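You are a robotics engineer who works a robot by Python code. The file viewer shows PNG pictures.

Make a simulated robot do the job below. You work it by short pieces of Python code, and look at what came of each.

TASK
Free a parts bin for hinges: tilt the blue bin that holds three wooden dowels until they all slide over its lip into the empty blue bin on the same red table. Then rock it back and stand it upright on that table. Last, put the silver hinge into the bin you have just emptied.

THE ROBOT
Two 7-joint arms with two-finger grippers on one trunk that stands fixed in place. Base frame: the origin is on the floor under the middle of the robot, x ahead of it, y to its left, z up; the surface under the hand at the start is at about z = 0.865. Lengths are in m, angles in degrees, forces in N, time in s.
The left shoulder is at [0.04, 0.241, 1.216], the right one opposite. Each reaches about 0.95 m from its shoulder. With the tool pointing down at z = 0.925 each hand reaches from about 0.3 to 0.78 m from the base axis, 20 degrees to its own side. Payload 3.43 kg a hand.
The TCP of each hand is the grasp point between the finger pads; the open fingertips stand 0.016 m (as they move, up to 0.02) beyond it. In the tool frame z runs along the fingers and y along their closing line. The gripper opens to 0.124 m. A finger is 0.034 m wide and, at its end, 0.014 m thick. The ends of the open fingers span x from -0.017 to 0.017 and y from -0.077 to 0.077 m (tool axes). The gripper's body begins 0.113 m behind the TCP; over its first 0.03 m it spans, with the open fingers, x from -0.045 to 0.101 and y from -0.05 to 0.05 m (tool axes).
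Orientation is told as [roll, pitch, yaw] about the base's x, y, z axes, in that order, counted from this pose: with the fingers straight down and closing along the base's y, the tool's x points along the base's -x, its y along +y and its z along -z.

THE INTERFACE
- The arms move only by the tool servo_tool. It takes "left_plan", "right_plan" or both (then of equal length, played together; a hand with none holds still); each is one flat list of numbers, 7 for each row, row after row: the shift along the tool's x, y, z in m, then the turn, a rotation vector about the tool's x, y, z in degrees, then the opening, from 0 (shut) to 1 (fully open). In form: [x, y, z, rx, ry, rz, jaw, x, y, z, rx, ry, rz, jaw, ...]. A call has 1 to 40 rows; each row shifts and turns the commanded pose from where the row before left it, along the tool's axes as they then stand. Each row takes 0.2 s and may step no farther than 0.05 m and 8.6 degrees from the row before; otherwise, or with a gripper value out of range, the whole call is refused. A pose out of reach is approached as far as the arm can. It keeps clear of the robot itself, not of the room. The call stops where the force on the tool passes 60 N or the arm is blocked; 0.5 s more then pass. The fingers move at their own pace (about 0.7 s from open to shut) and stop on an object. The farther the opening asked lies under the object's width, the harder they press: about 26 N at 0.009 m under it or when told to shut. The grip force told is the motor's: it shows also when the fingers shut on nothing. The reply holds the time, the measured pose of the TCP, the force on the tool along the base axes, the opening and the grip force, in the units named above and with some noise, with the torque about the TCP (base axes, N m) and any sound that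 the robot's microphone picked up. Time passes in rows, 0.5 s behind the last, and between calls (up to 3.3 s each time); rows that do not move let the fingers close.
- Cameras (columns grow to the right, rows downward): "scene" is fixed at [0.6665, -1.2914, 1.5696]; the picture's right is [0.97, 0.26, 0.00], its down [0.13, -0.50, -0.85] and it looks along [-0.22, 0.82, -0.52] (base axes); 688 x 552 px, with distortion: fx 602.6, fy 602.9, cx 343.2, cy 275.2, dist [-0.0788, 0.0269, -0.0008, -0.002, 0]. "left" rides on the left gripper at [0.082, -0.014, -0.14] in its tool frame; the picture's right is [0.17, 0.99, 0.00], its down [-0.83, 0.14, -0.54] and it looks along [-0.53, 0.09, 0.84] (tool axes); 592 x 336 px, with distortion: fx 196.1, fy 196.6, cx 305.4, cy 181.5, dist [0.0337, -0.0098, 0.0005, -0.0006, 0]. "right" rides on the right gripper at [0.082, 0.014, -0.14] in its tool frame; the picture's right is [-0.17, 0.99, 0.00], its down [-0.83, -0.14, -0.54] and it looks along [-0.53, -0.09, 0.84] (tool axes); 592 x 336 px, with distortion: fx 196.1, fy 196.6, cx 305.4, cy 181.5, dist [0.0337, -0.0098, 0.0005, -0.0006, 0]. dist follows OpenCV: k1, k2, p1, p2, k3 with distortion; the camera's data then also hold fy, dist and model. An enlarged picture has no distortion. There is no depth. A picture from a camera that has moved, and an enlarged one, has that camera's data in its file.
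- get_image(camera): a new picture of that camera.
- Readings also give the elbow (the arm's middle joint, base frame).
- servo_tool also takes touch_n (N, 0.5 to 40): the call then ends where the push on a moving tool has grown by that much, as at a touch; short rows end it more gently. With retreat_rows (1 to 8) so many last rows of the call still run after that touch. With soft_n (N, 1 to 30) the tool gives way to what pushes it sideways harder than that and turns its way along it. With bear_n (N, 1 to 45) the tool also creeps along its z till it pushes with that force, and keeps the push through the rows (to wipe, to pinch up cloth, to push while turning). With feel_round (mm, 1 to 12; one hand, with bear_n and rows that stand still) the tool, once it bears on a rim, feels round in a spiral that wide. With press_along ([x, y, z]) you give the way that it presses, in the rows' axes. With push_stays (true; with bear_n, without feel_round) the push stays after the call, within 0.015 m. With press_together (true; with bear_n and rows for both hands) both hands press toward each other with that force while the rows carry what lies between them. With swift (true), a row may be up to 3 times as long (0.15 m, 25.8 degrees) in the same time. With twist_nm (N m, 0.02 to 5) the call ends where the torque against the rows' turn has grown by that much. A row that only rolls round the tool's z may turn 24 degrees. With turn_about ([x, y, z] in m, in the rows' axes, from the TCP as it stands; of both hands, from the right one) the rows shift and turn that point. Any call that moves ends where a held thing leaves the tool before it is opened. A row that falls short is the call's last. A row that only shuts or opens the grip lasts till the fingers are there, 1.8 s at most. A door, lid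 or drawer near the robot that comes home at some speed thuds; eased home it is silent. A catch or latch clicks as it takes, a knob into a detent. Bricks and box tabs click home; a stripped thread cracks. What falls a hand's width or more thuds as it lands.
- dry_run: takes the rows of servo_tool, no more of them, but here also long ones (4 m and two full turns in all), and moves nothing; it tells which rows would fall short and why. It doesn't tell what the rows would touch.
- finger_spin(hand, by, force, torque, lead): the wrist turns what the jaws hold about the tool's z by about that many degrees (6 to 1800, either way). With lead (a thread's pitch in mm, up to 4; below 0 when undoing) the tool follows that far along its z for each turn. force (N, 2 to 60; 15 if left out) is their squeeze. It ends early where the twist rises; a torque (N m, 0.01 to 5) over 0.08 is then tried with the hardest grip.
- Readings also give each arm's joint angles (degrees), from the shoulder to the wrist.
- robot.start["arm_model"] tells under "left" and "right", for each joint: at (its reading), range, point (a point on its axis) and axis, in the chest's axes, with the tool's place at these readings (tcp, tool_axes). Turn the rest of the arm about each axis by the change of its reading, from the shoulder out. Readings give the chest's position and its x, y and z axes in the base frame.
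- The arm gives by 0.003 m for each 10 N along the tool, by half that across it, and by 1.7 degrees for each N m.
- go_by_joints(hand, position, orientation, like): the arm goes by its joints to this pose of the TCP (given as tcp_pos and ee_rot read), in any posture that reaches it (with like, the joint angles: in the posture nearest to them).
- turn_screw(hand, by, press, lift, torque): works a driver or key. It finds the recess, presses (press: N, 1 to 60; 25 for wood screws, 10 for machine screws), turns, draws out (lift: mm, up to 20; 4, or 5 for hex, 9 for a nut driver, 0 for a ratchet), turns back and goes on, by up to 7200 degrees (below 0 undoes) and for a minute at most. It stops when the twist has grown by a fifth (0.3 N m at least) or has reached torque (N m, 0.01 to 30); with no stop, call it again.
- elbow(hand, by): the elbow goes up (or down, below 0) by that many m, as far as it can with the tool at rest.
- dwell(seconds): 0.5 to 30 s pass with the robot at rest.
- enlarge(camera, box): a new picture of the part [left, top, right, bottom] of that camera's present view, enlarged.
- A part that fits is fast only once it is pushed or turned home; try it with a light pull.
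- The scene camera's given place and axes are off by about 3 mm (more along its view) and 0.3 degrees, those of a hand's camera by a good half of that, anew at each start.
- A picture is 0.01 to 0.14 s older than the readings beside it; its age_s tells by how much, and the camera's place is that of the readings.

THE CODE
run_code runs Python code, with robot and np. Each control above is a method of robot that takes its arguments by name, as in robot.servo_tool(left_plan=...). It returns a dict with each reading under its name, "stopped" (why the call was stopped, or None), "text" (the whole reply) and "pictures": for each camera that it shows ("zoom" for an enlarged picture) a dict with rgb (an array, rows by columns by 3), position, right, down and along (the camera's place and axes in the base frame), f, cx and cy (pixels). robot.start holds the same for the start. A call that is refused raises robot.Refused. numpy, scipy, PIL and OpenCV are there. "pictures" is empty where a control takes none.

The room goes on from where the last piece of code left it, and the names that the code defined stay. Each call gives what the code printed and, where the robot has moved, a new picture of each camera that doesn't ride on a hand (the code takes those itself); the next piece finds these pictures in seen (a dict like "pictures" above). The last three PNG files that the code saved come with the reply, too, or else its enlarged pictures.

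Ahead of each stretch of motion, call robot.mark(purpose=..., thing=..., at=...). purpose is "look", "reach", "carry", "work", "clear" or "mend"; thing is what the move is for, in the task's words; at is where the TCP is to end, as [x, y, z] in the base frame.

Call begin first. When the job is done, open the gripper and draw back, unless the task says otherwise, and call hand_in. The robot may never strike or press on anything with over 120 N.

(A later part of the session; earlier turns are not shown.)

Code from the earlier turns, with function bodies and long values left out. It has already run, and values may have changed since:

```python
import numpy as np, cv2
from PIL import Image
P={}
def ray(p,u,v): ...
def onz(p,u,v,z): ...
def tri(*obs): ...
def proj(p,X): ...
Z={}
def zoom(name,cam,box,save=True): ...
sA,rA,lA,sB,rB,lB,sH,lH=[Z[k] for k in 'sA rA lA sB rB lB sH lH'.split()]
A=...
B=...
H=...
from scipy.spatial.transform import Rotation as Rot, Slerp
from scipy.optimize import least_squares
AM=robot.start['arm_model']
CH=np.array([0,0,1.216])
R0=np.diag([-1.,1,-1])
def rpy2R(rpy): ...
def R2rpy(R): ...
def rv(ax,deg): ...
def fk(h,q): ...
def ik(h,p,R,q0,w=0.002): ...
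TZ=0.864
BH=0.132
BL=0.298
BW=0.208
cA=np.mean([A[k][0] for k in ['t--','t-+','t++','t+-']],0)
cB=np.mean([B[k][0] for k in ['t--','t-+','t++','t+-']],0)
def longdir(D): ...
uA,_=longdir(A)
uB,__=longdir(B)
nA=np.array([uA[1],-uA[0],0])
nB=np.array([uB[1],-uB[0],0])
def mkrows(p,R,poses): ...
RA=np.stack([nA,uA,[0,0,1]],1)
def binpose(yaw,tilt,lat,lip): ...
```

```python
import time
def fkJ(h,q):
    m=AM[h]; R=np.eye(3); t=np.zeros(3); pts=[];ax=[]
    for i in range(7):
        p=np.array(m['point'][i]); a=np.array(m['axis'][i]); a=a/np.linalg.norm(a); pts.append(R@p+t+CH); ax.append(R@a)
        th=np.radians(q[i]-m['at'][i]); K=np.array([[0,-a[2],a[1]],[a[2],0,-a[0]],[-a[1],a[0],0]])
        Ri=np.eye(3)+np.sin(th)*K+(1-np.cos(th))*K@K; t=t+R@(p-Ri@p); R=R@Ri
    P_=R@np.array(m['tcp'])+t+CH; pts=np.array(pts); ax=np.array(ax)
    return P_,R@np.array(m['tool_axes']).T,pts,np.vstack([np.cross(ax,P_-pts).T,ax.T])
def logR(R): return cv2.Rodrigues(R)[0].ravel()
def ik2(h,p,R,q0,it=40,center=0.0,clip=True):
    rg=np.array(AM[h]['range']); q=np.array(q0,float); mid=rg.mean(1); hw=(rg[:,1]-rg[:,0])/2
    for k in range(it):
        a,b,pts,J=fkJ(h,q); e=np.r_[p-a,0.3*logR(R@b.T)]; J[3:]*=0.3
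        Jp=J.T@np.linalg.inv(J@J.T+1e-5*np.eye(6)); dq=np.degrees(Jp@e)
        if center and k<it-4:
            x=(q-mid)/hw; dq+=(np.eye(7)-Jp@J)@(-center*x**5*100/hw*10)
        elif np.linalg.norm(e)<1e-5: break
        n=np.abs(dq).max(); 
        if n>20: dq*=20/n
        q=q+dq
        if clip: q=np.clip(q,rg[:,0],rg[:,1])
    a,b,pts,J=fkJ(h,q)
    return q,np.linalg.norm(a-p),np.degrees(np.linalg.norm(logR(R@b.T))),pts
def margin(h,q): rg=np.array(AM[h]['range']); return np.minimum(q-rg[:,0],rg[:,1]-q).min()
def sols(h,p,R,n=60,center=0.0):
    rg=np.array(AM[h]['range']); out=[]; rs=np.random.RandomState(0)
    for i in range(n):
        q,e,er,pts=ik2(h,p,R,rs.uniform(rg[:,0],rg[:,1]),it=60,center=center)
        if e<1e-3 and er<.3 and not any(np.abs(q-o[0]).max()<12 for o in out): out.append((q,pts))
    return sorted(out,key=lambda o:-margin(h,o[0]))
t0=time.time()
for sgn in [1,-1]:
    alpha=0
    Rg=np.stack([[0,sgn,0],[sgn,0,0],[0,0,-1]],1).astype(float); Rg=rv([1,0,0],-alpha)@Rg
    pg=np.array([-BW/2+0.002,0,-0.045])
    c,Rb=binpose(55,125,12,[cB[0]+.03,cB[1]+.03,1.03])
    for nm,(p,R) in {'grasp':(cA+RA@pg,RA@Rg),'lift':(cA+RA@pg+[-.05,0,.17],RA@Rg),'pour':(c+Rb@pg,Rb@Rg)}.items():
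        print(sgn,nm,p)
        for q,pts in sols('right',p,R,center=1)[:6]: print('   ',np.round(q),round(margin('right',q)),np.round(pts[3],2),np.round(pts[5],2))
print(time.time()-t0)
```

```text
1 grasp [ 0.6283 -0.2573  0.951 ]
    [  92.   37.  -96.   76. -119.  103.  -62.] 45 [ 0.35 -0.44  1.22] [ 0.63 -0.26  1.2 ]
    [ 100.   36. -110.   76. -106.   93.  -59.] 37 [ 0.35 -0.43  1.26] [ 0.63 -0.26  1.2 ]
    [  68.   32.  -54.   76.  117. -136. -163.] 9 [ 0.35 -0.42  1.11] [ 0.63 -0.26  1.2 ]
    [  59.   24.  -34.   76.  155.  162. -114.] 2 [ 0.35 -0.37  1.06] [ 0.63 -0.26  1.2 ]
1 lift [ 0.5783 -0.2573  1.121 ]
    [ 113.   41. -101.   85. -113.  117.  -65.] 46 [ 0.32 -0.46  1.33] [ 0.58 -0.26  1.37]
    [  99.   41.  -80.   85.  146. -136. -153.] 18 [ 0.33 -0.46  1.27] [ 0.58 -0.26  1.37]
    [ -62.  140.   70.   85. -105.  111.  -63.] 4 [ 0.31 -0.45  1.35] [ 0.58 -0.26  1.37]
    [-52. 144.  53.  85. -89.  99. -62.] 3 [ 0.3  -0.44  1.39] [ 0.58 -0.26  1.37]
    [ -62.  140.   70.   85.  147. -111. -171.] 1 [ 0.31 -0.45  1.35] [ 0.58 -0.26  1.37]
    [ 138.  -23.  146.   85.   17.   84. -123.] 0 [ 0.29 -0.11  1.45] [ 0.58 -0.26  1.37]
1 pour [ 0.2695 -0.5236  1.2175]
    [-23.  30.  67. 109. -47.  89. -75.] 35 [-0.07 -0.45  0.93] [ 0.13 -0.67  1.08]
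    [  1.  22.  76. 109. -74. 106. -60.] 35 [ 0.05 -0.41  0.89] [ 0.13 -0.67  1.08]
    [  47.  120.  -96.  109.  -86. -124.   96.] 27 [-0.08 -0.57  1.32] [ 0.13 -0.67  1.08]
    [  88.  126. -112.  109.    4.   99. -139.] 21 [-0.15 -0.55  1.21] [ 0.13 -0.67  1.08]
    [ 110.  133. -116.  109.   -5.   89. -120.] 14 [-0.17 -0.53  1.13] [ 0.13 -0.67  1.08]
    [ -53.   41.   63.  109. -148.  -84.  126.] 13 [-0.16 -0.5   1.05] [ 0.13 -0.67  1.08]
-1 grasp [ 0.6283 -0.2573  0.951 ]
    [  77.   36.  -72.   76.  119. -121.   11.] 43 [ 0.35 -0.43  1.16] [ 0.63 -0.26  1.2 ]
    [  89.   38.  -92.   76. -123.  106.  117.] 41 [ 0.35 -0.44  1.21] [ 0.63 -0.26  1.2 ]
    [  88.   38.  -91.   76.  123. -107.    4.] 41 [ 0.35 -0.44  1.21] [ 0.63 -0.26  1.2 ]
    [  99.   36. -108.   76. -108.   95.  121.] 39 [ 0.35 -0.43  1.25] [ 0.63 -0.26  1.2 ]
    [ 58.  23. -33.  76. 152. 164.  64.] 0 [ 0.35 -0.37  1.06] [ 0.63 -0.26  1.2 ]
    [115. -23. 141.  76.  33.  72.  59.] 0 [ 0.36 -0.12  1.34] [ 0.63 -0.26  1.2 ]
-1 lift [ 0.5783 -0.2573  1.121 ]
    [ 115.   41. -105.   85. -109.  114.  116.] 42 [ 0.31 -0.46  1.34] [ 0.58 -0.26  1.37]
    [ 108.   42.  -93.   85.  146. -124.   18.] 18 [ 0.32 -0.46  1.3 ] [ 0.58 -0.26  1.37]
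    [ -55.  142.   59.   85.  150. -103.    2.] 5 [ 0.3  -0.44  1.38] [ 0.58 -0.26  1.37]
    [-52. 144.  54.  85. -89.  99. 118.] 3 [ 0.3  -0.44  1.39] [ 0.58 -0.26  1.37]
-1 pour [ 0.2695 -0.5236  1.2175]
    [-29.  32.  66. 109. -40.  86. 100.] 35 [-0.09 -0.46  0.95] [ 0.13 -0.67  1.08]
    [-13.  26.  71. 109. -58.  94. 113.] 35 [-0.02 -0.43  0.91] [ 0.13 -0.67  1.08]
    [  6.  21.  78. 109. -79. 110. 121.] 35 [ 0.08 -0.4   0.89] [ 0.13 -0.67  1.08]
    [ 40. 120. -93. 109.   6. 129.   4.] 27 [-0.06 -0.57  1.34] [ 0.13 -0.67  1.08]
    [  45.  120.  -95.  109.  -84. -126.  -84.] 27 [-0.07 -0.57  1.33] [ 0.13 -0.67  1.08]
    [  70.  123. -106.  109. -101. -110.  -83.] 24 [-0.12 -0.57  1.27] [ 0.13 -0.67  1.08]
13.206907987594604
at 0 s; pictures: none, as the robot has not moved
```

```python
def bfk(h,Q):
    m=AM[h]; N=len(Q); R=np.tile(np.eye(3),(N,1,1)); t=np.zeros((N,3)); pts=[];ax=[]
    for i in range(7):
        p=np.array(m['point'][i]); a=np.array(m['axis'][i]); a=a/np.linalg.norm(a); pts.append(R@p+t+CH); ax.append(R@a)
        th=np.radians(Q[:,i]-m['at'][i])[:,None,None]; K=np.array([[0,-a[2],a[1]],[a[2],0,-a[0]],[-a[1],a[0],0]])
        Ri=np.eye(3)+np.sin(th)*K+(1-np.cos(th))*(K@K); t=t+np.einsum('nij,nj->ni',R,p-Ri@p); R=R@Ri
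    P_=R@np.array(m['tcp'])+t+CH; pts=np.stack(pts,1); ax=np.stack(ax,1)
    return P_,R@np.array(m['tool_axes']).T,pts,np.concatenate([np.cross(ax,P_[:,None]-pts),ax],2).transpose(0,2,1)
def bik(h,P_,R_,Q,it=8,center=1.0):
    rg=np.array(AM[h]['range']); Q=Q.copy(); mid=rg.mean(1); hw=(rg[:,1]-rg[:,0])/2
    for k in range(it):
        a,b,pts,J=bfk(h,Q); e=np.c_[P_-a,0.3*Rot.from_matrix(R_@b.transpose(0,2,1)).as_rotvec()]; J[:,3:]*=0.3
        Jt=J.transpose(0,2,1); Jp=Jt@np.linalg.inv(J@Jt+1e-5*np.eye(6)); dq=np.degrees(np.einsum('nij,nj->ni',Jp,e))
        if k<it-3:
            x=(Q-mid)/hw; dq+=np.einsum('nij,nj->ni',np.eye(7)-Jp@J,-center*x**5*1000/hw)
        n=np.abs(dq).max(1,keepdims=True); dq*=np.minimum(1,15/np.maximum(n,1e-9)); Q=np.clip(Q+dq,rg[:,0],rg[:,1])
    a,b,pts,J=bfk(h,Q)
    err=np.linalg.norm(np.c_[P_-a,0.3*Rot.from_matrix(R_@b.transpose(0,2,1)).as_rotvec()],axis=1)
    return Q,err,pts,np.minimum(Q-rg[:,0],rg[:,1]-Q).min(1)
corn=np.array([[sx*BW/2,sy*BL/2,z] for sx in(-1,1) for sy in (-1,1) for z in (0,-BH)])
yaw0=np.degrees(np.arctan2(nA[1],nA[0]))
def tiltR(psi,Psi,th): return rv([0,0,1],Psi)@rv([0,1,0],th)@rv([0,0,1],-psi)
def pourpose(psi,Psi,th,back=0.03,zmin=1.025):
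    Rb=tiltR(psi,Psi,th); lipb=np.array([np.sign(np.cos(np.radians(psi)))*BW/2,np.sign(np.sin(np.radians(psi)))*BL/2,0])
    d=np.array([np.cos(np.radians(Psi)),np.sin(np.radians(Psi)),0]); c=cB-d*back-Rb@lipb
    c[2]+=zmin-(c+corn@Rb.T)[:,2].min(); return c,Rb
def grasp(sgn,alpha,dep=0.045):
    Rg=np.stack([[0,sgn,0],[sgn,0,0],[0,0,-1]],1).astype(float); return np.array([-BW/2+0.002,0,-dep]),rv([1,0,0],-alpha)@Rg
def wrap(a): return (a+180)%360-180
def binpath(psi,Psi):
    out=[(cA+[0,0,z],RA) for z in (0,.05,.1,.16)]
    c1,R1=pourpose(psi,Psi,50); dy=wrap(Psi-psi-yaw0)
    for s in np.linspace(0,1,9)[1:]:
        Rb=tiltR(psi,yaw0+psi+dy*s,50*s); c=cA+(c1-cA)*s; c[2]+=1.025-(c+corn@Rb.T)[:,2].min(); out.append((c,Rb))
    for th in (60,70,80,90,100,110,120,130): out.append(pourpose(psi,Psi,th))
    return out
t0=time.time()
starts=[(1,[92,37,-96,76,-119,103,-62]),(-1,[88,38,-91,76,123,-107,4]),(-1,[89,38,-92,76,-123,106,117]),(-1,[70,-15,50,76,50,150,8])]
cfg=[];PP=[];RR=[];Q=[]
for psi in (-72,-50,-20,20,50,72):
  for Psi in range(-180,180,15):
    if abs(wrap(Psi-psi-yaw0))>125: continue
    bp=binpath(psi,Psi)
    for alpha in (-30,-15,0,15,30):
      for k,(sgn,q) in enumerate(starts):
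        pg,Rg=grasp(sgn,alpha); cfg.append((psi,Psi,alpha,k)); PP.append([c+R@pg for c,R in bp]); RR.append([R@Rg for c,R in bp]); Q.append(q)
PP=np.array(PP);RR=np.array(RR);Q=np.array(Q,float)
Q,_,_,_=bik('right',PP[:,0],RR[:,0],Q,it=25)
E=[];M=[];QQ=[];PT=[]
for i in range(PP.shape[1]):
    Q,e,pts,m=bik('right',PP[:,i],RR[:,i],Q,it=7); E.append(e);M.append(m);QQ.append(Q);PT.append(pts)
E=np.array(E).T;M=np.array(M).T;QQ=np.array(QQ).transpose(1,0,2);PT=np.array(PT).transpose(1,0,2,3)
sc=np.where(E.max(1)<0.002,M.min(1),-1)
for i in np.argsort(-sc)[:40]:
    print(cfg[i],'dyaw',round(wrap(cfg[i][1]-cfg[i][0]-yaw0)),round(sc[i]),'trav',round(np.abs(np.diff(QQ[i],axis=0)).max(1).sum()),np.round(QQ[i,-1]),'elb',np.round(PT[i,-1,3],2),'wr',np.round(PT[i,-1,5],2))
print('elbow-in');
for i in [j for j in np.argsort(-sc) if cfg[j][3]==3][:8]:
    print(cfg[i],'dyaw',round(wrap(cfg[i][1]-cfg[i][0]-yaw0)),round(sc[i]),np.round(QQ[i,0]),np.round(QQ[i,-1]))
print(time.time()-t0)
```

```text
(-20, -105, -30, 0) dyaw -63 43 trav 189 [ 69.  88. -98.  53.  25. 116. -60.] elb [ 0.08 -0.61  1.2 ] wr [ 0.3  -0.82  1.07]
(-20, -120, -15, 0) dyaw -78 37 trav 202 [ 67.  87. -98.  48.  18. 127. -73.] elb [ 0.08 -0.61  1.19] wr [ 0.29 -0.84  1.07]
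(-50, -135, 15, 0) dyaw -63 31 trav 165 [ 112.  114. -113.   75.  -19.  117.  -98.] elb [-0.07 -0.59  1.16] wr [ 0.18 -0.81  1.13]
(-20, -120, -30, 0) dyaw -78 29 trav 232 [  94.  100. -118.   72.   34.   96.  -66.] elb [ 0.   -0.61  1.2 ] wr [ 0.25 -0.79  1.07]
(-20, -135, 0, 0) dyaw -93 29 trav 203 [  69.   89. -100.   46.   10.  135.  -86.] elb [ 0.07 -0.61  1.2 ] wr [ 0.26 -0.86  1.08]
(-20, -135, -15, 0) dyaw -93 27 trav 233 [  96.  102. -120.   70.   26.  103.  -76.] elb [-0.01 -0.6   1.19] wr [ 0.23 -0.8   1.07]
(-20, -150, 0, 0) dyaw -108 27 trav 222 [ 104.  108. -120.   70.   15.  101.  -79.] elb [-0.04 -0.6   1.18] wr [ 0.2  -0.81  1.08]
(-72, -120, 15, 2) dyaw -26 27 trav 161 [ 117.  120. -115.   80.  -33.  128.   61.] elb [-0.1  -0.57  1.13] wr [ 0.15 -0.8   1.11]
(20, -120, -15, 0) dyaw -118 26 trav 230 [ 120.  121. -115.   80.  -11.  100.   -7.] elb [-0.09 -0.57  1.12] wr [ 0.15 -0.8   1.11]
(-72, -120, 15, 0) dyaw -26 26 trav 158 [ 120.  121. -115.   80.  -34.  127. -116.] elb [-0.1  -0.57  1.12] wr [ 0.15 -0.8   1.11]
(-50, -135, 0, 0) dyaw -63 25 trav 178 [ 120.  122. -119.   86.   -5.   99.  -92.] elb [-0.1  -0.57  1.12] wr [ 0.16 -0.77  1.09]
(-20, -90, -30, 0) dyaw -48 25 trav 159 [ 62.  72. -81.  27.   4. 134. -49.] elb [ 0.17 -0.58  1.15] wr [ 0.36 -0.84  1.07]
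(20, -120, 0, 0) dyaw -118 24 trav 229 [ 108.  106. -123.   67.  -11.  135.  -38.] elb [-0.03 -0.6   1.18] wr [ 0.21 -0.82  1.08]
(-50, -120, 0, 0) dyaw -48 24 trav 165 [ 107.  104. -123.   65.  -11.  136. -110.] elb [-0.02 -0.6   1.18] wr [ 0.21 -0.82  1.09]
(-50, -105, -30, 2) dyaw -33 24 trav 167 [  93.  104. -123.   78.   20.  129.   77.] elb [-0.02 -0.6   1.2 ] wr [ 0.22 -0.76  1.03]
(20, -105, -15, 0) dyaw -103 23 trav 211 [ 105.  101. -121.   56.  -16.  141.  -30.] elb [ 0.   -0.61  1.19] wr [ 0.21 -0.86  1.11]
(-72, -120, 0, 2) dyaw -26 23 trav 163 [ 119.  124. -123.   87.  -17.  120.   61.] elb [-0.11 -0.56  1.11] wr [ 0.15 -0.76  1.05]
(-20, -150, -15, 0) dyaw -108 21 trav 244 [ 135.  126. -125.   87.   12.   64.  -60.] elb [-0.08 -0.55  1.07] wr [ 0.19 -0.75  1.07]
(-72, -120, 0, 0) dyaw -26 21 trav 158 [ 123.  126. -123.   87.  -18.  118. -114.] elb [-0.11 -0.55  1.1 ] wr [ 0.15 -0.76  1.05]
(-72, -120, 30, 2) dyaw -26 21 trav 164 [ 113.  116. -106.   75.  -51.  138.   58.] elb [-0.08 -0.58  1.16] wr [ 0.16 -0.82  1.16]
(20, -105, -30, 0) dyaw -103 21 trav 216 [ 115.  114. -111.   69.  -19.  106.    1.] elb [-0.07 -0.59  1.15] wr [ 0.16 -0.84  1.14]
(-50, -120, -15, 0) dyaw -48 20 trav 169 [ 115.  114. -127.   80.    8.  113.  -98.] elb [-0.07 -0.59  1.15] wr [ 0.2  -0.77  1.05]
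(-72, -120, 30, 0) dyaw -26 20 trav 163 [ 115.  116. -106.   75.  -52.  138. -121.] elb [-0.08 -0.58  1.15] wr [ 0.16 -0.82  1.16]
(-50, -105, -30, 0) dyaw -33 19 trav 158 [ 102.  106. -128.   78.   20.  125.  -99.] elb [-0.03 -0.6   1.18] wr [ 0.22 -0.76  1.03]
(-20, -135, -30, 0) dyaw -93 19 trav 250 [ 137.  123. -128.   88.   21.   59.  -55.] elb [-0.07 -0.56  1.07] wr [ 0.21 -0.74  1.07]
(-50, -135, 30, 0) dyaw -63 18 trav 161 [ 107.  107. -105.   64.  -40.  135. -106.] elb [-0.03 -0.6   1.19] wr [ 0.2  -0.85  1.18]
(-50, -135, 30, 2) dyaw -63 18 trav 162 [ 106.  107. -104.   64.  -39.  135.   73.] elb [-0.03 -0.6   1.19] wr [ 0.2  -0.85  1.18]
(-50, -120, 0, 2) dyaw -48 18 trav 169 [ 102.  104. -121.   65.  -10.  138.   68.] elb [-0.02 -0.6   1.19] wr [ 0.21 -0.82  1.09]
(-50, -120, -30, 0) dyaw -48 17 trav 172 [ 123.  124. -130.   94.   22.   91.  -92.] elb [-0.1  -0.56  1.1 ] wr [ 0.19 -0.71  1.03]
(-72, -120, -15, 0) dyaw -26 17 trav 159 [ 125.  129. -130.   94.   -3.  111. -117.] elb [-0.13 -0.54  1.08] wr [ 0.16 -0.71  1.01]
(-50, -150, 15, 0) dyaw -78 17 trav 182 [ 124.  130. -110.   95.  -18.   85.  -81.] elb [-0.13 -0.54  1.09] wr [ 0.13 -0.75  1.13]
(-72, -120, -15, 2) dyaw -26 17 trav 166 [ 119.  126. -130.   94.   -1.  115.   57.] elb [-0.12 -0.55  1.1 ] wr [ 0.16 -0.71  1.01]
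(-72, -135, 30, 2) dyaw -41 17 trav 160 [ 120.  130. -103.   96.  -40.  104.   83.] elb [-0.14 -0.54  1.1 ] wr [ 0.11 -0.75  1.16]
(-20, -165, 0, 0) dyaw -123 17 trav 231 [ 136.  130. -119.   90.   -2.   64.  -59.] elb [-0.1  -0.54  1.05] wr [ 0.15 -0.75  1.08]
(-72, -135, 30, 0) dyaw -41 16 trav 158 [ 122.  131. -103.   96.  -42.  104.  -95.] elb [-0.14 -0.54  1.09] wr [ 0.11 -0.75  1.16]
(-50, -135, 15, 2) dyaw -63 16 trav 169 [ 108.  113. -112.   75.  -18.  118.   80.] elb [-0.07 -0.59  1.17] wr [ 0.18 -0.81  1.13]
(-50, -150, 30, 0) dyaw -78 16 trav 178 [ 117.  122. -103.   86.  -31.  100.  -82.] elb [-0.11 -0.57  1.13] wr [ 0.14 -0.78  1.18]
(20, -120, -30, 0) dyaw -118 15 trav 242 [ 127.  132. -106.   92.  -23.   76.   19.] elb [-0.13 -0.54  1.08] wr [ 0.11 -0.76  1.14]
(-50, -135, -15, 0) dyaw -63 15 trav 194 [ 130.  132. -124.   97.    6.   81.  -88.] elb [-0.12 -0.53  1.06] wr [ 0.16 -0.71  1.05]
(-50, -150, 30, 2) dyaw -78 15 trav 181 [ 114.  122. -102.   86.  -29.  100.   96.] elb [-0.11 -0.57  1.14] wr [ 0.14 -0.78  1.18]
elbow-in
(72, 165, 0, 3) dyaw 115 -1 [ 62. -23.  41.  76.  63. 153.  15.] [  72.   28.  111.  103.  164.  164. -169.]
(72, 165, 15, 3) dyaw 115 -1 [ 60. -23.  32.  68.  56. 152.  21.] [  71.   29.  116.   92.  164.  164. -172.]
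(72, 165, -30, 3) dyaw 115 -1 [ 79. -23.  81.  84.  71. 141.   5.] [ 163.   39.  100.  120.   86.  122. -172.]
(72, 165, -15, 3) dyaw 115 -1 [ 66. -23.  55.  82.  68. 152.   8.] [ 170.   50.  103.  114.   75.  134. -172.]
(72, 150, 15, 3) dyaw 100 -1 [ 60. -23.  32.  68.  56. 152.  21.] [  76.   24.  120.  107.  164.  164. -172.]
(72, 150, 30, 3) dyaw 100 -1 [ 61. -23.  26.  57.  49. 151.  28.] [  71.   24.  122.   96.  164.  164. -172.]
(72, 150, -15, 3) dyaw 100 -1 [ 66. -23.  55.  82.  68. 152.   8.] [  80.   20.  109.  129.  157.  155. -165.]
(72, 150, 0, 3) dyaw 100 -1 [ 62. -23.  41.  76.  63. 153.  15.] [  79.   22.  115.  118.  164.  162. -172.]
5.410875558853149
at 0 s; pictures: none, as the robot has not moved
```

```python
t0=time.time()
def grasp2(wall,off,sgn,alpha,dep=0.045):
    Rg=np.stack([[0,sgn,0],[sgn,0,0],[0,0,-1]],1).astype(float); Rg=rv([1,0,0],-alpha)@Rg
    if wall=='near': return np.array([-BW/2+0.002,off,-dep]),Rg
    if wall=='label': return np.array([off,-BL/2+0.002,-dep]),rv([0,0,1],90)@Rg   # alpha>0: hand leans to -n
def binpath2(psi,Psi,thmax=130):
    c1,R1=pourpose(psi,Psi,50); dy=wrap(Psi-psi-yaw0); d=(c1-cA); d[2]=0; d/=np.linalg.norm(d)
    out=[(cA+[0,0,z]+d*s,RA) for z,s in ((0,0),(.05,0.01),(.1,.03),(.16,.06))]; c0=out[-1][0]
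    for s in np.linspace(0,1,9)[1:]:
        Rb=tiltR(psi,yaw0+psi+dy*s,50*s); c=c0+(c1-c0)*s; c[2]+=1.025-(c+corn@Rb.T)[:,2].min(); out.append((c,Rb))
    for th in np.linspace(60,thmax,8): out.append(pourpose(psi,Psi,th))
    return out
q0=np.array(AM['right']['at']); p0=np.array(robot.start['right_tcp_pos']); Rs=rpy2R(robot.start['right_ee_rot'])
cfg=[];PP=[];RR=[]
for wall,psis,offs in (('near',(-72,-50,-25,25,50,72),(0,-0.04)),('label',(20,50,72,108,130,160),(0,))):
 for psi in psis:
  for Psi in range(-180,180,15):
    if abs(wrap(Psi-psi-yaw0))>160: continue
    bp=binpath2(psi,Psi)
    for off in offs:
     for alpha in (-30,-15,0,15,30):
      for sgn in (1,-1):
        pg,Rg=grasp2(wall,off,sgn,alpha); cfg.append((wall,off,psi,Psi,alpha,sgn)); PP.append([c+R@pg for c,R in bp]); RR.append([R@Rg for c,R in bp])
PP=np.array(PP);RR=np.array(RR);Q=np.tile(q0,(len(PP),1))
w=Rot.from_matrix(RR[:,0]@Rs.T).as_rotvec()
for s in np.linspace(0,1,9)[1:]:
    Q,_,_,_=bik('right',p0+(PP[:,0]-p0)*s,Rot.from_rotvec(w*s).as_matrix()@Rs,Q,it=6)
Q,_,_,_=bik('right',PP[:,0],RR[:,0],Q,it=12)
E=[];M=[];QQ=[];PT=[]
for i in range(PP.shape[1]):
    Q,e,pts,m=bik('right',PP[:,i],RR[:,i],Q,it=7); E.append(e);M.append(m);QQ.append(Q);PT.append(pts)
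E=np.array(E).T;M=np.array(M).T;QQ=np.array(QQ).transpose(1,0,2);PT=np.array(PT).transpose(1,0,2,3)
sc=np.where(E[:,7:].max(1)<0.002,M[:,7:].min(1),-1)
for wall in ('near','label'):
  for i in [j for j in np.argsort(-sc) if cfg[j][0]==wall][:22]:
    print(cfg[i],'dyaw',round(wrap(cfg[i][3]-cfg[i][2]-yaw0)),round(sc[i]),'m0',round(M[i,:7].min()),'e0',round(E[i,:7].max(),3),'trav',round(np.abs(np.diff(QQ[i],axis=0)).max(1).sum()),np.round(QQ[i,0]),np.round(QQ[i,-1]),'elb',np.round(PT[i,-1,3],2),'wr',np.round(PT[i,-1,5],2))
print(time.time()-t0)
```

```text
.  53. 164. 172.] [ 47.  12.   9.  67.  17. 104. 144.] elb [ 0.32 -0.32  0.99] wr [ 0.63 -0.4   1.1 ]
('near', -0.04, 25, 75, 30, 1) dyaw 72 25 m0 0 e0 0.106 trav 201 [ 57. -16.  17.  63.  37. 164. 172.] [ 16.  19.   8. 112.  66.  54. 147.] elb [ 0.17 -0.36  0.89] wr [ 0.44 -0.38  1.08]
('near', -0.04, 25, 60, 30, 1) dyaw 57 24 m0 0 e0 0.106 trav 175 [ 57. -16.  17.  63.  37. 164. 172.] [ 25.  26.   0.  98.  58.  75. 136.] elb [ 0.21 -0.4   0.93] wr [ 0.5  -0.39  1.08]
('near', -0.04, 25, 75, 15, 1) dyaw 72 23 m0 0 e0 0.079 trav 183 [ 57. -17.  26.  73.  46. 164. 172.] [ 25.  18.   2. 101.  50.  76. 145.] elb [ 0.22 -0.36  0.91] wr [ 0.5  -0.36  1.09]
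('near', -0.04, 25, 45, 0, 1) dyaw 42 23 m0 0 e0 0.05 trav 149 [ 59. -19.  37.  80.  53. 164. 172.] [ 62.  15.  17.  37.  -7. 126. 138.] elb [ 0.36 -0.34  1.08] wr [ 0.68 -0.46  1.1 ]
('near', -0.04, -50, 45, 0, 1) dyaw 117 22 m0 0 e0 0.05 trav 216 [ 59. -19.  37.  80.  53. 164. 172.] [ 68.   4.  67.  39. -47. 118.  89.] elb [ 0.38 -0.3   1.09] wr [ 0.65 -0.49  1.06]
('near', -0.04, 25, 45, 30, 1) dyaw 42 22 m0 0 e0 0.106 trav 154 [ 57. -16.  17.  63.  37. 164. 172.] [ 33.  27.  -2.  84.  47.  88. 130.] elb [ 0.24 -0.41  0.96] wr [ 0.56 -0.43  1.08]
('near', -0.04, 50, 60, -15, 1) dyaw 32 22 m0 0 e0 0.015 trav 163 [ 63. -21.  52.  84.  60. 164. 172.] [ 41.   9.   4.  88.  13. 117. 146.] elb [ 0.3  -0.3   0.96] wr [ 0.57 -0.33  1.15]
('near', -0.04, -50, 45, 0, -1) dyaw 117 22 m0 0 e0 0.056 trav 225 [ 66. -23.  52.  80.  61. 143.  14.] [ 70.   4.  73.  39. -54. 119. -89.] elb [ 0.39 -0.29  1.1 ] wr [ 0.65 -0.49  1.06]
('near', -0.04, 25, 60, 15, 1) dyaw 57 22 m0 0 e0 0.079 trav 163 [ 57. -17.  26.  73.  46. 164. 172.] [ 35.  20.   0.  84.  39.  90. 139.] elb [ 0.26 -0.37  0.95] wr [ 0.57 -0.39  1.09]
('near', -0.04, 25, 75, 0, 1) dyaw 72 22 m0 0 e0 0.05 trav 191 [ 59. -19.  37.  80.  53. 164. 172.] [ 35.  11.   5.  88.  32.  89. 147.] elb [ 0.27 -0.31  0.94] wr [ 0.56 -0.35  1.1 ]
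('near', -0.04, 25, 45, 0, -1) dyaw 42 22 m0 0 e0 0.046 trav 155 [ 66. -23.  52.  80.  61. 143.  14.] [ 67.   6.  46.  37. -31. 119. -28.] elb [ 0.38 -0.3   1.09] wr [ 0.68 -0.46  1.1 ]
('near', 0, 25, 60, -15, 1) dyaw 57 21 m0 0 e0 0.054 trav 188 [ 61. -21.  45.  81.  62. 164. 172.] [ 54.   4.  25.  60.  -6. 117. 147.] elb [ 0.35 -0.28  1.02] wr [ 0.65 -0.41  1.11]
('near', 0, 50, 60, -30, 1) dyaw 32 21 m0 0 e0 0.02 trav 179 [ 67. -22.  62.  84.  68. 164. 172.] [ 46.   2.  14.  87.   2. 126. 146.] elb [ 0.32 -0.26  0.98] wr [ 0.58 -0.35  1.18]
('near', -0.04, 50, 75, -15, 1) dyaw 47 21 m0 0 e0 0.015 trav 187 [ 63. -21.  52.  84.  60. 164. 172.] [ 31.   9.   2. 108.  30. 103. 150.] elb [ 0.25 -0.3   0.92] wr [ 0.5  -0.3   1.15]
('near', 0, 25, 75, 30, 1) dyaw 72 21 m0 0 e0 0.145 trav 216 [ 61. -17.  15.  53.  37. 164. 172.] [ 10.  17.  12. 118.  66.  52. 148.] elb [ 0.13 -0.36  0.88] wr [ 0.4  -0.38  1.07]
('near', -0.04, 50, 60, 30, 1) dyaw 32 21 m0 0 e0 0.106 trav 173 [ 57. -16.  17.  63.  37. 164. 172.] [ 10.  36.  -5. 116.  48.  88. 150.] elb [ 0.12 -0.46  0.93] wr [ 0.42 -0.37  1.06]
('near', 0, 25, 75, 0, 1) dyaw 72 20 m0 0 e0 0.085 trav 190 [ 59. -19.  33.  75.  55. 164. 172.] [ 29.  12.   6.  96.  35.  88. 145.] elb [ 0.24 -0.32  0.92] wr [ 0.53 -0.35  1.09]
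('near', -0.04, 50, 60, -30, 1) dyaw 32 20 m0 1 e0 0.0 trav 187 [ 73. -21.  73.  85.  64. 158. 171.] [ 52.   1.  16.  79.  -1. 127. 148.] elb [ 0.35 -0.25  1.02] wr [ 0.61 -0.34  1.2 ]
('near', -0.04, 25, 45, 15, 1) dyaw 42 20 m0 0 e0 0.079 trav 147 [ 57. -17.  26.  73.  46. 164. 172.] [ 45.  20.   2.  65.  25. 102. 135.] elb [ 0.3  -0.37  0.99] wr [ 0.62 -0.44  1.09]
('near', -0.04, 50, 45, 30, 1) dyaw 17 20 m0 0 e0 0.106 trav 151 [ 57. -16.  17.  63.  37. 164. 172.] [ 20.  35. -10. 103.  40.  98. 138.] elb [ 0.17 -0.45  0.94] wr [ 0.48 -0.38  1.06]
('near', -0.04, 25, 30, 30, 1) dyaw 27 20 m0 0 e0 0.106 trav 140 [ 57. -16.  17.  63.  37. 164. 172.] [ 42.  26.   0.  67.  35.  97. 127.] elb [ 0.28 -0.4   0.99] wr [ 0.6  -0.47  1.08]
('label', 0, 50, 45, 15, 1) dyaw 17 29 m0 15 e0 0.0 trav 143 [ 61.  -7.  42.  74.  94. 129. 114.] [ 66.   7.  26.  43.   4. 108.  80.] elb [ 0.38 -0.3   1.09] wr [ 0.69 -0.42  1.16]
('label', 0, 50, 45, 30, 1) dyaw 17 28 m0 10 e0 0.0 trav 156 [ 47.  -5.  30.  90. 115. 121. 125.] [60.  6. 17. 61. 30. 98. 69.] elb [ 0.37 -0.29  1.06] wr [ 0.66 -0.38  1.2 ]
('label', 0, 108, 45, 30, 1) dyaw -41 28 m0 10 e0 0.0 trav 144 [ 47.  -5.  30.  90. 115. 121. 125.] [ 32.  20.  -3.  99.  48.  86. 108.] elb [ 0.25 -0.36  0.94] wr [ 0.52 -0.34  1.13]
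('label', 0, 108, 60, 0, 1) dyaw -26 28 m0 18 e0 0.0 trav 138 [ 76.  -5.  62.  51.  73. 127. 116.] [ 40.  10.   3.  87.  21.  99. 124.] elb [ 0.29 -0.31  0.96] wr [ 0.58 -0.33  1.14]
('label', 0, 108, 60, 15, 1) dyaw -26 27 m0 16 e0 0.0 trav 137 [ 61.  -7.  42.  74.  94. 129. 114.] [ 31.  16.  -2. 102.  41.  87. 118.] elb [ 0.25 -0.34  0.93] wr [ 0.51 -0.32  1.13]
('label', 0, 72, 60, 15, 1) dyaw 10 25 m0 15 e0 0.0 trav 156 [ 61.  -7.  42.  74.  94. 129. 114.] [ 34.   7.   2. 104.  40.  86.  80.] elb [ 0.27 -0.29  0.93] wr [ 0.51 -0.29  1.16]
('label', 0, 130, 45, -15, 1) dyaw -63 25 m0 0 e0 0.058 trav 222 [ 82.   9.  56.  21.  75. 138. 124.] [ 45.   6.   8.  82. -11. 128. 125.] elb [ 0.32 -0.28  0.98] wr [ 0.6  -0.33  1.16]
('label', 0, 108, 75, 0, 1) dyaw -11 25 m0 18 e0 0.0 trav 158 [ 76.  -5.  62.  51.  73. 127. 116.] [ 30.  10.   1. 107.  37.  86. 127.] elb [ 0.25 -0.3   0.92] wr [ 0.5  -0.3   1.14]
('label', 0, 108, 45, 15, 1) dyaw -41 25 m0 16 e0 0.0 trav 128 [ 61.  -7.  42.  74.  94. 129. 114.] [ 40.  16.  -0.  83.  27.  99. 115.] elb [ 0.29 -0.34  0.97] wr [ 0.59 -0.36  1.13]
('label', 0, 108, 45, 0, 1) dyaw -41 25 m0 18 e0 0.0 trav 132 [ 76.  -5.  62.  51.  73. 127. 116.] [ 51.  10.  10.  65.   2. 114. 121.] elb [ 0.34 -0.31  1.02] wr [ 0.64 -0.39  1.14]
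('label', 0, 108, 30, 30, 1) dyaw -56 25 m0 10 e0 0.0 trav 141 [ 47.  -5.  30.  90. 115. 121. 125.] [ 42.  19.  -1.  80.  34.  96. 107.] elb [ 0.29 -0.36  0.98] wr [ 0.59 -0.38  1.13]
('label', 0, 50, 60, 30, 1) dyaw 32 24 m0 10 e0 0.0 trav 175 [ 47.  -5.  30.  90. 115. 121. 125.] [49.  3. 10. 85. 49. 85. 63.] elb [ 0.33 -0.27  1.  ] wr [ 0.59 -0.33  1.2 ]
('label', 0, 72, 60, 30, 1) dyaw 10 24 m0 10 e0 0.0 trav 174 [ 47.  -5.  30.  90. 115. 121. 125.] [ 32.   7.  -0. 116.  59.  84.  65.] elb [ 0.26 -0.29  0.92] wr [ 0.46 -0.27  1.19]
('label', 0, 72, 45, 30, 1) dyaw -5 23 m0 9 e0 0.0 trav 161 [ 47.  -5.  30.  90. 115. 121. 125.] [41.  7.  1. 97. 42. 94. 68.] elb [ 0.3  -0.29  0.96] wr [ 0.55 -0.29  1.19]
('label', 0, 72, 45, 0, 1) dyaw -5 23 m0 18 e0 0.0 trav 145 [ 76.  -5.  62.  51.  73. 127. 116.] [ 51.   3.  19.  69.  -4. 107.  92.] elb [ 0.34 -0.27  1.01] wr [ 0.63 -0.38  1.14]
('label', 0, 108, 60, 30, 1) dyaw -26 23 m0 11 e0 0.0 trav 155 [ 47.  -5.  30.  90. 115. 121. 125.] [ 23.  18.  -0. 116.  62.  72. 112.] elb [ 0.2  -0.36  0.91] wr [ 0.45 -0.32  1.13]
('label', 0, 50, 60, 15, 1) dyaw 32 23 m0 16 e0 0.0 trav 156 [ 61.  -7.  42.  74.  94. 129. 114.] [51.  2. 16. 73. 27. 87. 79.] elb [ 0.34 -0.26  1.01] wr [ 0.63 -0.36  1.16]
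('label', 0, 108, 75, 15, 1) dyaw -11 23 m0 16 e0 0.0 trav 158 [ 61.  -7.  42.  74.  94. 129. 114.] [ 21.  14.   1. 119.  55.  72. 123.] elb [ 0.2  -0.33  0.89] wr [ 0.44 -0.3   1.13]
('label', 0, 72, 45, 15, 1) dyaw -5 22 m0 14 e0 0.0 trav 144 [ 61.  -7.  42.  74.  94. 129. 114.] [44.  6.  7. 83. 22. 98. 80.] elb [ 0.32 -0.28  0.98] wr [ 0.59 -0.33  1.16]
('label', 0, 108, 30, 15, 1) dyaw -56 22 m0 14 e0 0.0 trav 131 [ 61.  -7.  42.  74.  94. 129. 114.] [ 52.  14.   7.  60.   8. 111. 114.] elb [ 0.34 -0.33  1.02] wr [ 0.65 -0.41  1.13]
('label', 0, 130, 60, 0, 1) dyaw -48 21 m0 16 e0 0.0 trav 157 [ 76.  -5.  62.  51.  73. 127. 116.] [ 25.  14.  -3. 113.  24. 102. 130.] elb [ 0.22 -0.33  0.91] wr [ 0.47 -0.29  1.12]
('label', 0, 108, 15, 30, 1) dyaw -71 21 m0 10 e0 0.0 trav 153 [ 47.  -5.  30.  90. 115. 121. 125.] [ 53.  17.   6.  58.  15. 107. 107.] elb [ 0.34 -0.35  1.03] wr [ 0.64 -0.44  1.13]
15.28571605682373
at 0 s; pictures: none, as the robot has not moved
```

```python
RB=np.stack([nB,uB,[0,0,1]],1)
def boxdist(X,c,R):
    l=(np.atleast_2d(X)-c)@R; d=np.stack([np.abs(l[:,0])-BW/2,np.abs(l[:,1])-BL/2,np.abs(l[:,2]+BH/2)-BH/2],1); return np.linalg.norm(np.maximum(d,0),axis=1)
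SH={'right':np.array([0.04,-0.241,1.216]),'left':np.array([0.04,0.241,1.216])}
def worst(p,R,h='right'):
    W=p-R[:,2]*0.245; S=SH[h]; d=np.linalg.norm(W-S); a=(W-S)/d; L1,L2=0.369,0.335
    x=(L1**2-L2**2+d*d)/(2*d); r=np.sqrt(max(L1**2-x*x,0)); e1=np.cross(a,[0,0,1]); e1/=np.linalg.norm(e1); e2=np.cross(a,e1)
    zs=[];ds=[]
    for t in np.linspace(0,2*np.pi,36):
        El=S+a*x+r*(np.cos(t)*e1+np.sin(t)*e2); zs.append(El[2]); ds.append(boxdist(El+(W-El)*np.linspace(0,1,12)[:,None],cB,RB).min())
    return round(d,3),round(min(zs),3),round(min(ds),3)
for psi,Psi,alpha in [(72,45,10),(72,35,10),(108,45,10),(108,35,10),(108,25,10),(65,35,10)]:
    pg,Rg=grasp2('label',0,1,alpha,0.055); bp=binpath2(psi,Psi,135)
    keys=[(cA+RA@pg+[0,0,.1],RA@Rg)]+[(c+R@pg,R@Rg) for c,R in bp]
    print(psi,Psi,alpha,[worst(*keys[i]) for i in (1,4,8,12,15,17,19,20)])
    print('  ',robot.dry_run(right_plan=mkrows(p0,Rs,[(a,b,0.3) for a,b in keys]))['text'])
S0=P['scene']
print('table edge',onz(S0,0,414,TZ),onz(S0,260,273,TZ),onz(S0,507,139,TZ),onz(S0,688,183,TZ),onz(S0,686,455,TZ))
```

```text
72 45 10 [(np.float64(0.616), np.float64(1.028), np.float64(0.099)), (np.float64(0.597), np.float64(1.102), np.float64(0.14)), (np.float64(0.556), np.float64(1.148), np.float64(0.163)), (np.float64(0.552), np.float64(1.167), np.float64(0.179)), (np.float64(0.517), np.float64(1.091), np.float64(0.122)), (np.float64(0.53), np.float64(1.035), np.float64(0.109)), (np.float64(0.565), np.float64(0.993), np.float64(0.103)), (np.float64(0.585), np.float64(0.974), np.float64(0.086))]
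   every row is in reach
72 35 10 [(np.float64(0.616), np.float64(1.028), np.float64(0.099)), (np.float64(0.595), np.float64(1.1), np.float64(0.139)), (np.float64(0.54), np.float64(1.141), np.float64(0.157)), (np.float64(0.536), np.float64(1.161), np.float64(0.173)), (np.float64(0.536), np.float64(1.099), np.float64(0.127)), (np.float64(0.568), np.float64(1.057), np.float64(0.117)), (np.float64(0.613), np.float64(1.029), np.float64(0.106)), (np.float64(0.635), np.float64(1.017), np.float64(0.09))]
   every row is in reach
108 45 10 [(np.float64(0.616), np.float64(1.028), np.float64(0.099)), (np.float64(0.607), np.float64(1.109), np.float64(0.145)), (np.float64(0.536), np.float64(1.131), np.float64(0.148)), (np.float64(0.552), np.float64(1.152), np.float64(0.165)), (np.float64(0.523), np.float64(1.075), np.float64(0.114)), (np.float64(0.538), np.float64(1.024), np.float64(0.106)), (np.float64(0.571), np.float64(0.986), np.float64(0.093)), (np.float64(0.59), np.float64(0.969), np.float64(0.072))]
   every row is in reach
108 35 10 [(np.float64(0.616), np.float64(1.028), np.float64(0.099)), (np.float64(0.605), np.float64(1.107), np.float64(0.143)), (np.float64(0.519), np.float64(1.124), np.float64(0.143)), (np.float64(0.54), np.float64(1.147), np.float64(0.16)), (np.float64(0.542), np.float64(1.085), np.float64(0.119)), (np.float64(0.574), np.float64(1.046), np.float64(0.111)), (np.float64(0.616), np.float64(1.021), np.float64(0.094)), (np.float64(0.637), np.float64(1.01), np.float64(0.073))]
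   every row is in reach
108 25 10 [(np.float64(0.616), np.float64(1.028), np.float64(0.099)), (np.float64(0.602), np.float64(1.105), np.float64(0.142)), (np.float64(0.502), np.float64(1.119), np.float64(0.139)), (np.float64(0.528), np.float64(1.142), np.float64(0.156)), (np.float64(0.561), np.float64(1.095), np.float64(0.125)), (np.float64(0.608), np.float64(1.072), np.float64(0.12)), (np.float64(0.658), np.float64(1.066), np.float64(0.107)), (np.float64(0.68), np.float64(1.069), np.float64(0.096))]
   every row is in reach
65 35 10 [(np.float64(0.616), np.float64(1.028), np.float64(0.099)), (np.float64(0.597), np.float64(1.102), np.float64(0.14)), (np.float64(0.564), np.float64(1.153), np.float64(0.167)), (np.float64(0.573), np.float64(1.178), np.float64(0.189)), (np.float64(0.572), np.float64(1.12), np.float64(0.142)), (np.float64(0.602), np.float64(1.084), np.float64(0.127)), (np.float64(0.645), np.float64(1.063), np.float64(0.116)), (np.float64(0.666), np.float64(1.057), np.float64(0.101))]
   every row is in reach
table edge [-0.0676 -0.7491  0.864 ] [ 0.1841 -0.2135  0.864 ] [0.699  0.8948 0.864 ] [1.2652 0.6338 0.864 ] [ 1.0177 -0.5526  0.864 ]
at 0 s; pictures: scene
```

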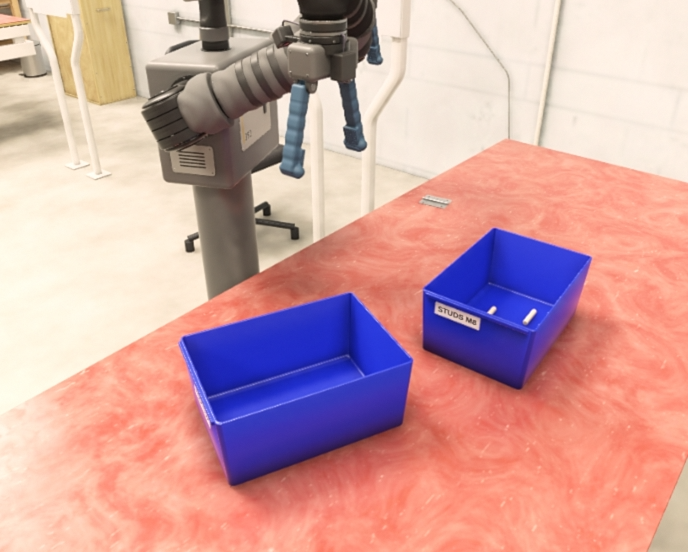

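```python
psi,Psi,alpha=70,35,10
pg,Rg=grasp2('label',0,1,alpha,0.055)
pl0=np.array(robot.start['left_tcp_pos']); Rl0=rpy2R(robot.start['left_ee_rot'])
bp=binpath2(psi,Psi,135)
for cx_,cy_,yw in [(0.60,-0.20,-21.6),(0.62,-0.22,-21.6),(0.58,-0.19,-15),(0.57,-0.2,-21.6),(0.64,-0.23,-21.6)]:
    c=np.array([cx_,cy_,cA[2]]); Rp=rv([0,0,1],yw)
    ks=[bp[i] for i in (0,3,7,11,15,19,15,11)]+[(c+[-.03,-.12,.2],Rp@rv([1,0,0],-20)),(c+[0,-.02,.15],Rp),(c,Rp),(c+[0,0,.12],Rp)]
    keys=[(cA+RA@pg+[0,0,.1],RA@Rg)]+[(cc+R@pg,R@Rg) for cc,R in ks]
    cs=c+corn@Rp.T
    lab=c+np.array([[s*BW/2,-BL/2,0] for s in np.linspace(-1,1,9)])@Rp.T
    print(cx_,cy_,yw,'gap to B',boxdist(lab,cB,RB).min().round(3),robot.dry_run(right_plan=mkrows(p0,Rs,[(a,b,0.3) for a,b in keys]))['text'])
    pt=c+Rp@np.array([-0.01,0.04,0]); pt[2]=0.885
    for tl in (0,12):
      for yh in (-13.3,76.7,-103.3):
        rad=pt-SH['left']; rad[2]=0; Rt=rv(np.cross(rad,[0,0,1]),tl)
        Rh=rpy2R([0,0,yh]); Rd=Rt@rpy2R([0,0,yh])
        ks=[(np.array([.512,.271,.95]),Rh,.3),(np.array([.512,.271,.882]),Rh,.3),(np.array([.512,.2,1.03]),Rh,.3),(pt+[0,0,.16],Rd,.3),(pt,Rd,.3)]
        print('    left',pt,round(np.linalg.norm(rad),3),tl,yh,robot.dry_run(left_plan=mkrows(pl0,Rl0,ks))['text'][:150])
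```

```text
0.6 -0.2 -21.6 gap to B 0.125 right hand would fall short: row 12, 13 (row 12: the arm would meet the robot's body; short by 0.148 m and 0.0 degrees; another posture of the arm reaches the last pose)
    left [ 0.6054 -0.1591  0.885 ] 0.693 0 -13.3 left hand would fall short: row 4, 5 (row 4: joint 7 at its end (1 is at the shoulder); short by 0.028 m and 0.0 degrees; another posture of the arm r
    left [ 0.6054 -0.1591  0.885 ] 0.693 0 76.7 every row is in reach
    left [ 0.6054 -0.1591  0.885 ] 0.693 0 -103.3 left hand would fall short: row 1, 2, 3, 4, 5 (row 1: joint 7 at its end (1 is at the shoulder); short by 0.379 m and 67.0 degrees; another posture of
    left [ 0.6054 -0.1591  0.885 ] 0.693 12 -13.3 every row is in reach
    left [ 0.6054 -0.1591  0.885 ] 0.693 12 76.7 every row is in reach
    left [ 0.6054 -0.1591  0.885 ] 0.693 12 -103.3 left hand would fall short: row 1, 2, 3, 4, 5 (row 1: joint 7 at its end (1 is at the shoulder); short by 0.379 m and 67.0 degrees; another posture of
0.62 -0.22 -21.6 gap to B 0.113 every row is in reach
    left [ 0.6254 -0.1791  0.885 ] 0.721 0 -13.3 left hand would fall short: row 4, 5 (row 4: joint 7 at its end (1 is at the shoulder); short by 0.071 m and 0.0 degrees; no clear posture reaches the
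    left [ 0.6254 -0.1791  0.885 ] 0.721 0 76.7 left hand would fall short: row 4, 5 (row 4: joint 2 at its end (1 is at the shoulder); short by 0.03 m and 0.0 degrees; no clear posture reaches the 
    left [ 0.6254 -0.1791  0.885 ] 0.721 0 -103.3 left hand would fall short: row 1, 2, 3, 4, 5 (row 1: joint 7 at its end (1 is at the shoulder); short by 0.379 m and 67.0 degrees; no clear posture r
    left [ 0.6254 -0.1791  0.885 ] 0.721 12 -13.3 every row is in reach
    left [ 0.6254 -0.1791  0.885 ] 0.721 12 76.7 every row is in reach
    left [ 0.6254 -0.1791  0.885 ] 0.721 12 -103.3 left hand would fall short: row 1, 2, 3, 4, 5 (row 1: joint 7 at its end (1 is at the shoulder); short by 0.379 m and 67.0 degrees; another posture of
0.58 -0.19 -15 gap to B 0.122 right hand would fall short: row 11, 12, 13 (row 11: the arm would meet the robot's body; short by 0.005 m and 1.0 degrees; another posture of the arm reaches the last pose)
    left [ 0.5807 -0.1488  0.885 ] 0.667 0 -13.3 every row is in reach
    left [ 0.5807 -0.1488  0.885 ] 0.667 0 76.7 every row is in reach
    left [ 0.5807 -0.1488  0.885 ] 0.667 0 -103.3 left hand would fall short: row 1, 2, 3, 4, 5 (row 1: joint 7 at its end (1 is at the shoulder); short by 0.379 m and 67.0 degrees; another posture of
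    left [ 0.5807 -0.1488  0.885 ] 0.667 12 -13.3 every row is in reach
    left [ 0.5807 -0.1488  0.885 ] 0.667 12 76.7 every row is in reach
    left [ 0.5807 -0.1488  0.885 ] 0.667 12 -103.3 left hand would fall short: row 1, 2, 3, 4, 5 (row 1: joint 7 at its end (1 is at the shoulder); short by 0.379 m and 67.0 degrees; another posture of
0.57 -0.2 -21.6 gap to B 0.114 right hand would fall short: row 11, 12, 13 (row 11: the arm would meet the robot's body; short by 0.018 m and 2.0 degrees; another posture of the arm reaches the last pose)
    left [ 0.5754 -0.1591  0.885 ] 0.668 0 -13.3 every row is in reach
    left [ 0.5754 -0.1591  0.885 ] 0.668 0 76.7 every row is in reach
    left [ 0.5754 -0.1591  0.885 ] 0.668 0 -103.3 left hand would fall short: row 1, 2, 3, 4, 5 (row 1: joint 7 at its end (1 is at the shoulder); short by 0.379 m and 67.0 degrees; another posture of
    left [ 0.5754 -0.1591  0.885 ] 0.668 12 -13.3 every row is in reach
    left [ 0.5754 -0.1591  0.885 ] 0.668 12 76.7 every row is in reach
    left [ 0.5754 -0.1591  0.885 ] 0.668 12 -103.3 left hand would fall short: row 1, 2, 3, 4, 5 (row 1: joint 7 at its end (1 is at the shoulder); short by 0.379 m and 67.0 degrees; another posture of
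0.64 -0.23 -21.6 gap to B 0.112 every row is in reach
    left [ 0.6454 -0.1891  0.885 ] 0.743 0 -13.3 left hand would fall short: row 4, 5 (row 4: joint 7 at its end (1 is at the shoulder); short by 0.104 m and 0.0 degrees; no clear posture reaches the
    left [ 0.6454 -0.1891  0.885 ] 0.743 0 76.7 left hand would fall short: row 4, 5 (row 4: joint 2 at its end (1 is at the shoulder); short by 0.055 m and 0.0 degrees; no clear posture reaches the
    left [ 0.6454 -0.1891  0.885 ] 0.743 0 -103.3 left hand would fall short: row 1, 2, 3, 4, 5 (row 1: joint 7 at its end (1 is at the shoulder); short by 0.379 m and 67.0 degrees; no clear posture r
    left [ 0.6454 -0.1891  0.885 ] 0.743 12 -13.3 every row is in reach
    left [ 0.6454 -0.1891  0.885 ] 0.743 12 76.7 every row is in reach
    left [ 0.6454 -0.1891  0.885 ] 0.743 12 -103.3 left hand would fall short: row 1, 2, 3, 4, 5 (row 1: joint 7 at its end (1 is at the shoulder); short by 0.379 m and 67.0 degrees; another posture of
at 0 s; pictures: scene
```

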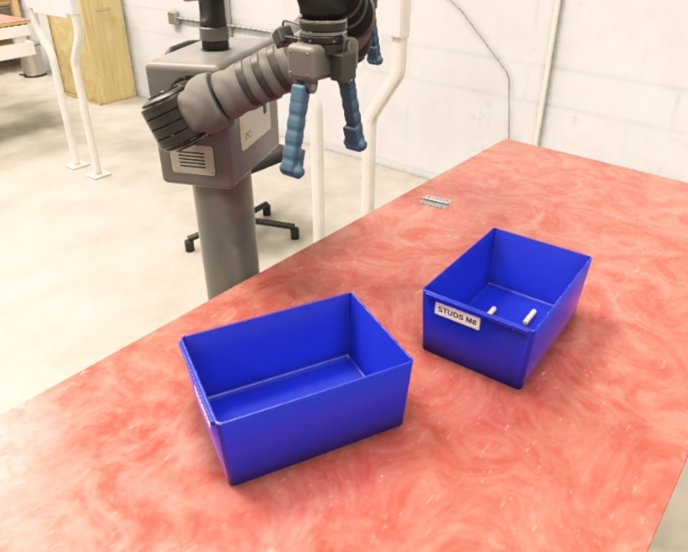

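```python
CMD={'right':(p0.copy(),Rs.copy()),'left':(pl0.copy(),Rl0.copy())}
def sample(fn,vmax=0.04,wmax=7.0,ease=(3,3),N=400):
    # fn(s)->(p,R,jaw); resampled to rows with eased ends
    ss=np.linspace(0,1,N); ps=[fn(s) for s in ss]
    c=np.r_[0,np.cumsum([max(np.linalg.norm(b[0]-a[0])/vmax,np.degrees(np.linalg.norm(logR(a[1].T@b[1])))/wmax,1e-9) for a,b in zip(ps,ps[1:])])]
    n=1
    while True:
        w=np.array([min(1,(i+.7)/(ease[0]+.7) if ease[0] else 1,(n-1-i+.7)/(ease[1]+.7) if ease[1] else 1) for i in range(n)])
        if w.sum()>=c[-1]: break
        n+=1
    t=np.cumsum(w)/w.sum()*c[-1]
    return [fn(float(np.interp(x,c,ss))) for x in t]
def bez(pts,s):
    pts=[np.array(p,float) for p in pts]
    while len(pts)>1: pts=[a+(b-a)*s for a,b in zip(pts,pts[1:])]
    return pts[0]
def sm(s,a=0,b=1): x=min(1,max(0,(s-a)/(b-a))); return x*x*(3-2*x)
def slerp(Ra,Rb,s): return cv2.Rodrigues(logR(Rb@Ra.T)*s)[0]@Ra
def show(r,h):
    print('t',r['clock'],'stopped',r['stopped']); 
    for k in ['tcp_pos','ee_rot','force','ft_torque','opening','grasp_force','joint angles','elbow']: print('  ',k,r[h+'_'+k])
    extra=[l for l in r['text'].split('\n') if not l.startswith(('left_','right_','chest','clock'))]; print(extra)
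def go(h,poses,dry=False,**kw):
    p,R=CMD[h]; rows=mkrows(p,R,poses)
    if dry: 
        t=robot.dry_run(**{h+'_plan':rows})['text']; print(len(poses),'rows:',t); return t
    r=robot.servo_tool(**{h+'_plan':rows},**kw); 
    if r['stopped']: CMD[h]=(np.array(r[h+'_tcp_pos']),rpy2R(r[h+'_ee_rot']))
    else: CMD[h]=(poses[-1][0].copy(),poses[-1][1].copy())
    show(r,h); print('   cmd',CMD[h][0],R2rpy(CMD[h][1])); return r
def snap(cam,name=None,sc=2):
    p=robot.get_image(camera=cam)['pictures'][cam]; im=Image.fromarray(p['rgb']); im.resize((im.width*sc,im.height*sc),Image.LANCZOS).save((name or cam)+'.png'); return p
pg,Rg=grasp2('label',0,1,10,0.055); Rg=rv([1,0,0],2)@Rg
print('tool axes in bin frame',Rg.T)
Pg=cA+RA@pg; RG=RA@Rg; print(Pg,R2rpy(RG))
def f(s):
    return bez([p0,p0+(Pg-p0)*[.55,.55,.12],Pg+[0,0,.22],Pg+[0,0,.13],Pg],s),slerp(Rs,RG,sm(s,0,.7)),1-0.58*sm(s,0.05,.6)
path=sample(f,vmax=0.04,ease=(2,4))
for a,b,j in path: print(a,((a-Pg)@RA).round(3),round(j,2))
if 'every row' in go('right',path,dry=True):
    robot.mark(purpose='reach',thing='blue bin that holds three wooden dowels',at=[float(x) for x in Pg])
    r=go('right',path)
    pr=snap('right'); zoom('s1','scene',[405,150,605,400])
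```

```text
tool axes in bin frame [[-0.9848  0.0061 -0.1735]
 [ 0.      0.9994  0.0349]
 [ 0.1736  0.0344 -0.9842]]
[ 0.669  -0.4315  0.941 ] [  2.0308  -9.9938 -21.9865]
[ 0.4257 -0.4724  1.2585] [-0.211 -0.128  0.317] 1.0
[ 0.449  -0.4685  1.2514] [-0.191 -0.115  0.31 ] 1.0
[ 0.4854 -0.4624  1.2387] [-0.159 -0.096  0.298] 0.97
[ 0.5209 -0.4564  1.2237] [-0.128 -0.078  0.283] 0.89
[ 0.5551 -0.4507  1.2057] [-0.099 -0.06   0.265] 0.77
[ 0.5871 -0.4453  1.184 ] [-0.071 -0.043  0.243] 0.64
[ 0.6154 -0.4405  1.1576] [-0.046 -0.028  0.217] 0.51
[ 0.6382 -0.4367  1.1263] [-0.027 -0.016  0.185] 0.43
[ 0.6541 -0.434   1.0908] [-0.013 -0.008  0.15 ] 0.42
[ 0.6633 -0.4325  1.0529] [-0.005 -0.003  0.112] 0.42
[ 0.6675 -0.4318  1.0141] [-0.001 -0.001  0.073] 0.42
[ 0.6687 -0.4316  0.9834] [-0.    -0.     0.042] 0.42
[ 0.6689 -0.4315  0.9609] [-0.   -0.    0.02] 0.42
[ 0.669  -0.4315  0.9468] [-0.    -0.     0.006] 0.42
[ 0.669  -0.4315  0.941 ] [0. 0. 0.] 0.42
15 rows: every row is in reach
t 3.5 stopped None
   tcp_pos [0.6702, -0.4333, 0.9415]
   ee_rot [1.8, -10.2, -22.1]
   force [-0.1, 0.4, -0.2]
   ft_torque [0.0, 0.02, -0.01]
   opening 0.0523
   grasp_force 0.0
   joint angles [67.5, -8.6, 53.6, 67.7, 87.2, 124.6, 113.9]
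   elbow [0.3826, -0.2122, 1.0924]
["right joints allow a turn about the tool's z of: [50.0, -290.0]"]
   cmd [ 0.669  -0.4315  0.941 ] [  2.0308  -9.9938 -21.9865]
s1 (548, 688, 3) {'position': array([ 0.6665, -1.2914,  1.5696]), 'right': array([0.9662, 0.2577, 0.    ]), 'down': array([ 0.1342, -0.5033, -0.8536]), 'along': array([-0.22  ,  0.8248, -0.5209]), 'f': 1296.0, 'cx': -10.1, 'cy': 273.9, 'age_s': 0.043}
at 4 s; pictures: scene, right.png, s1.png
```

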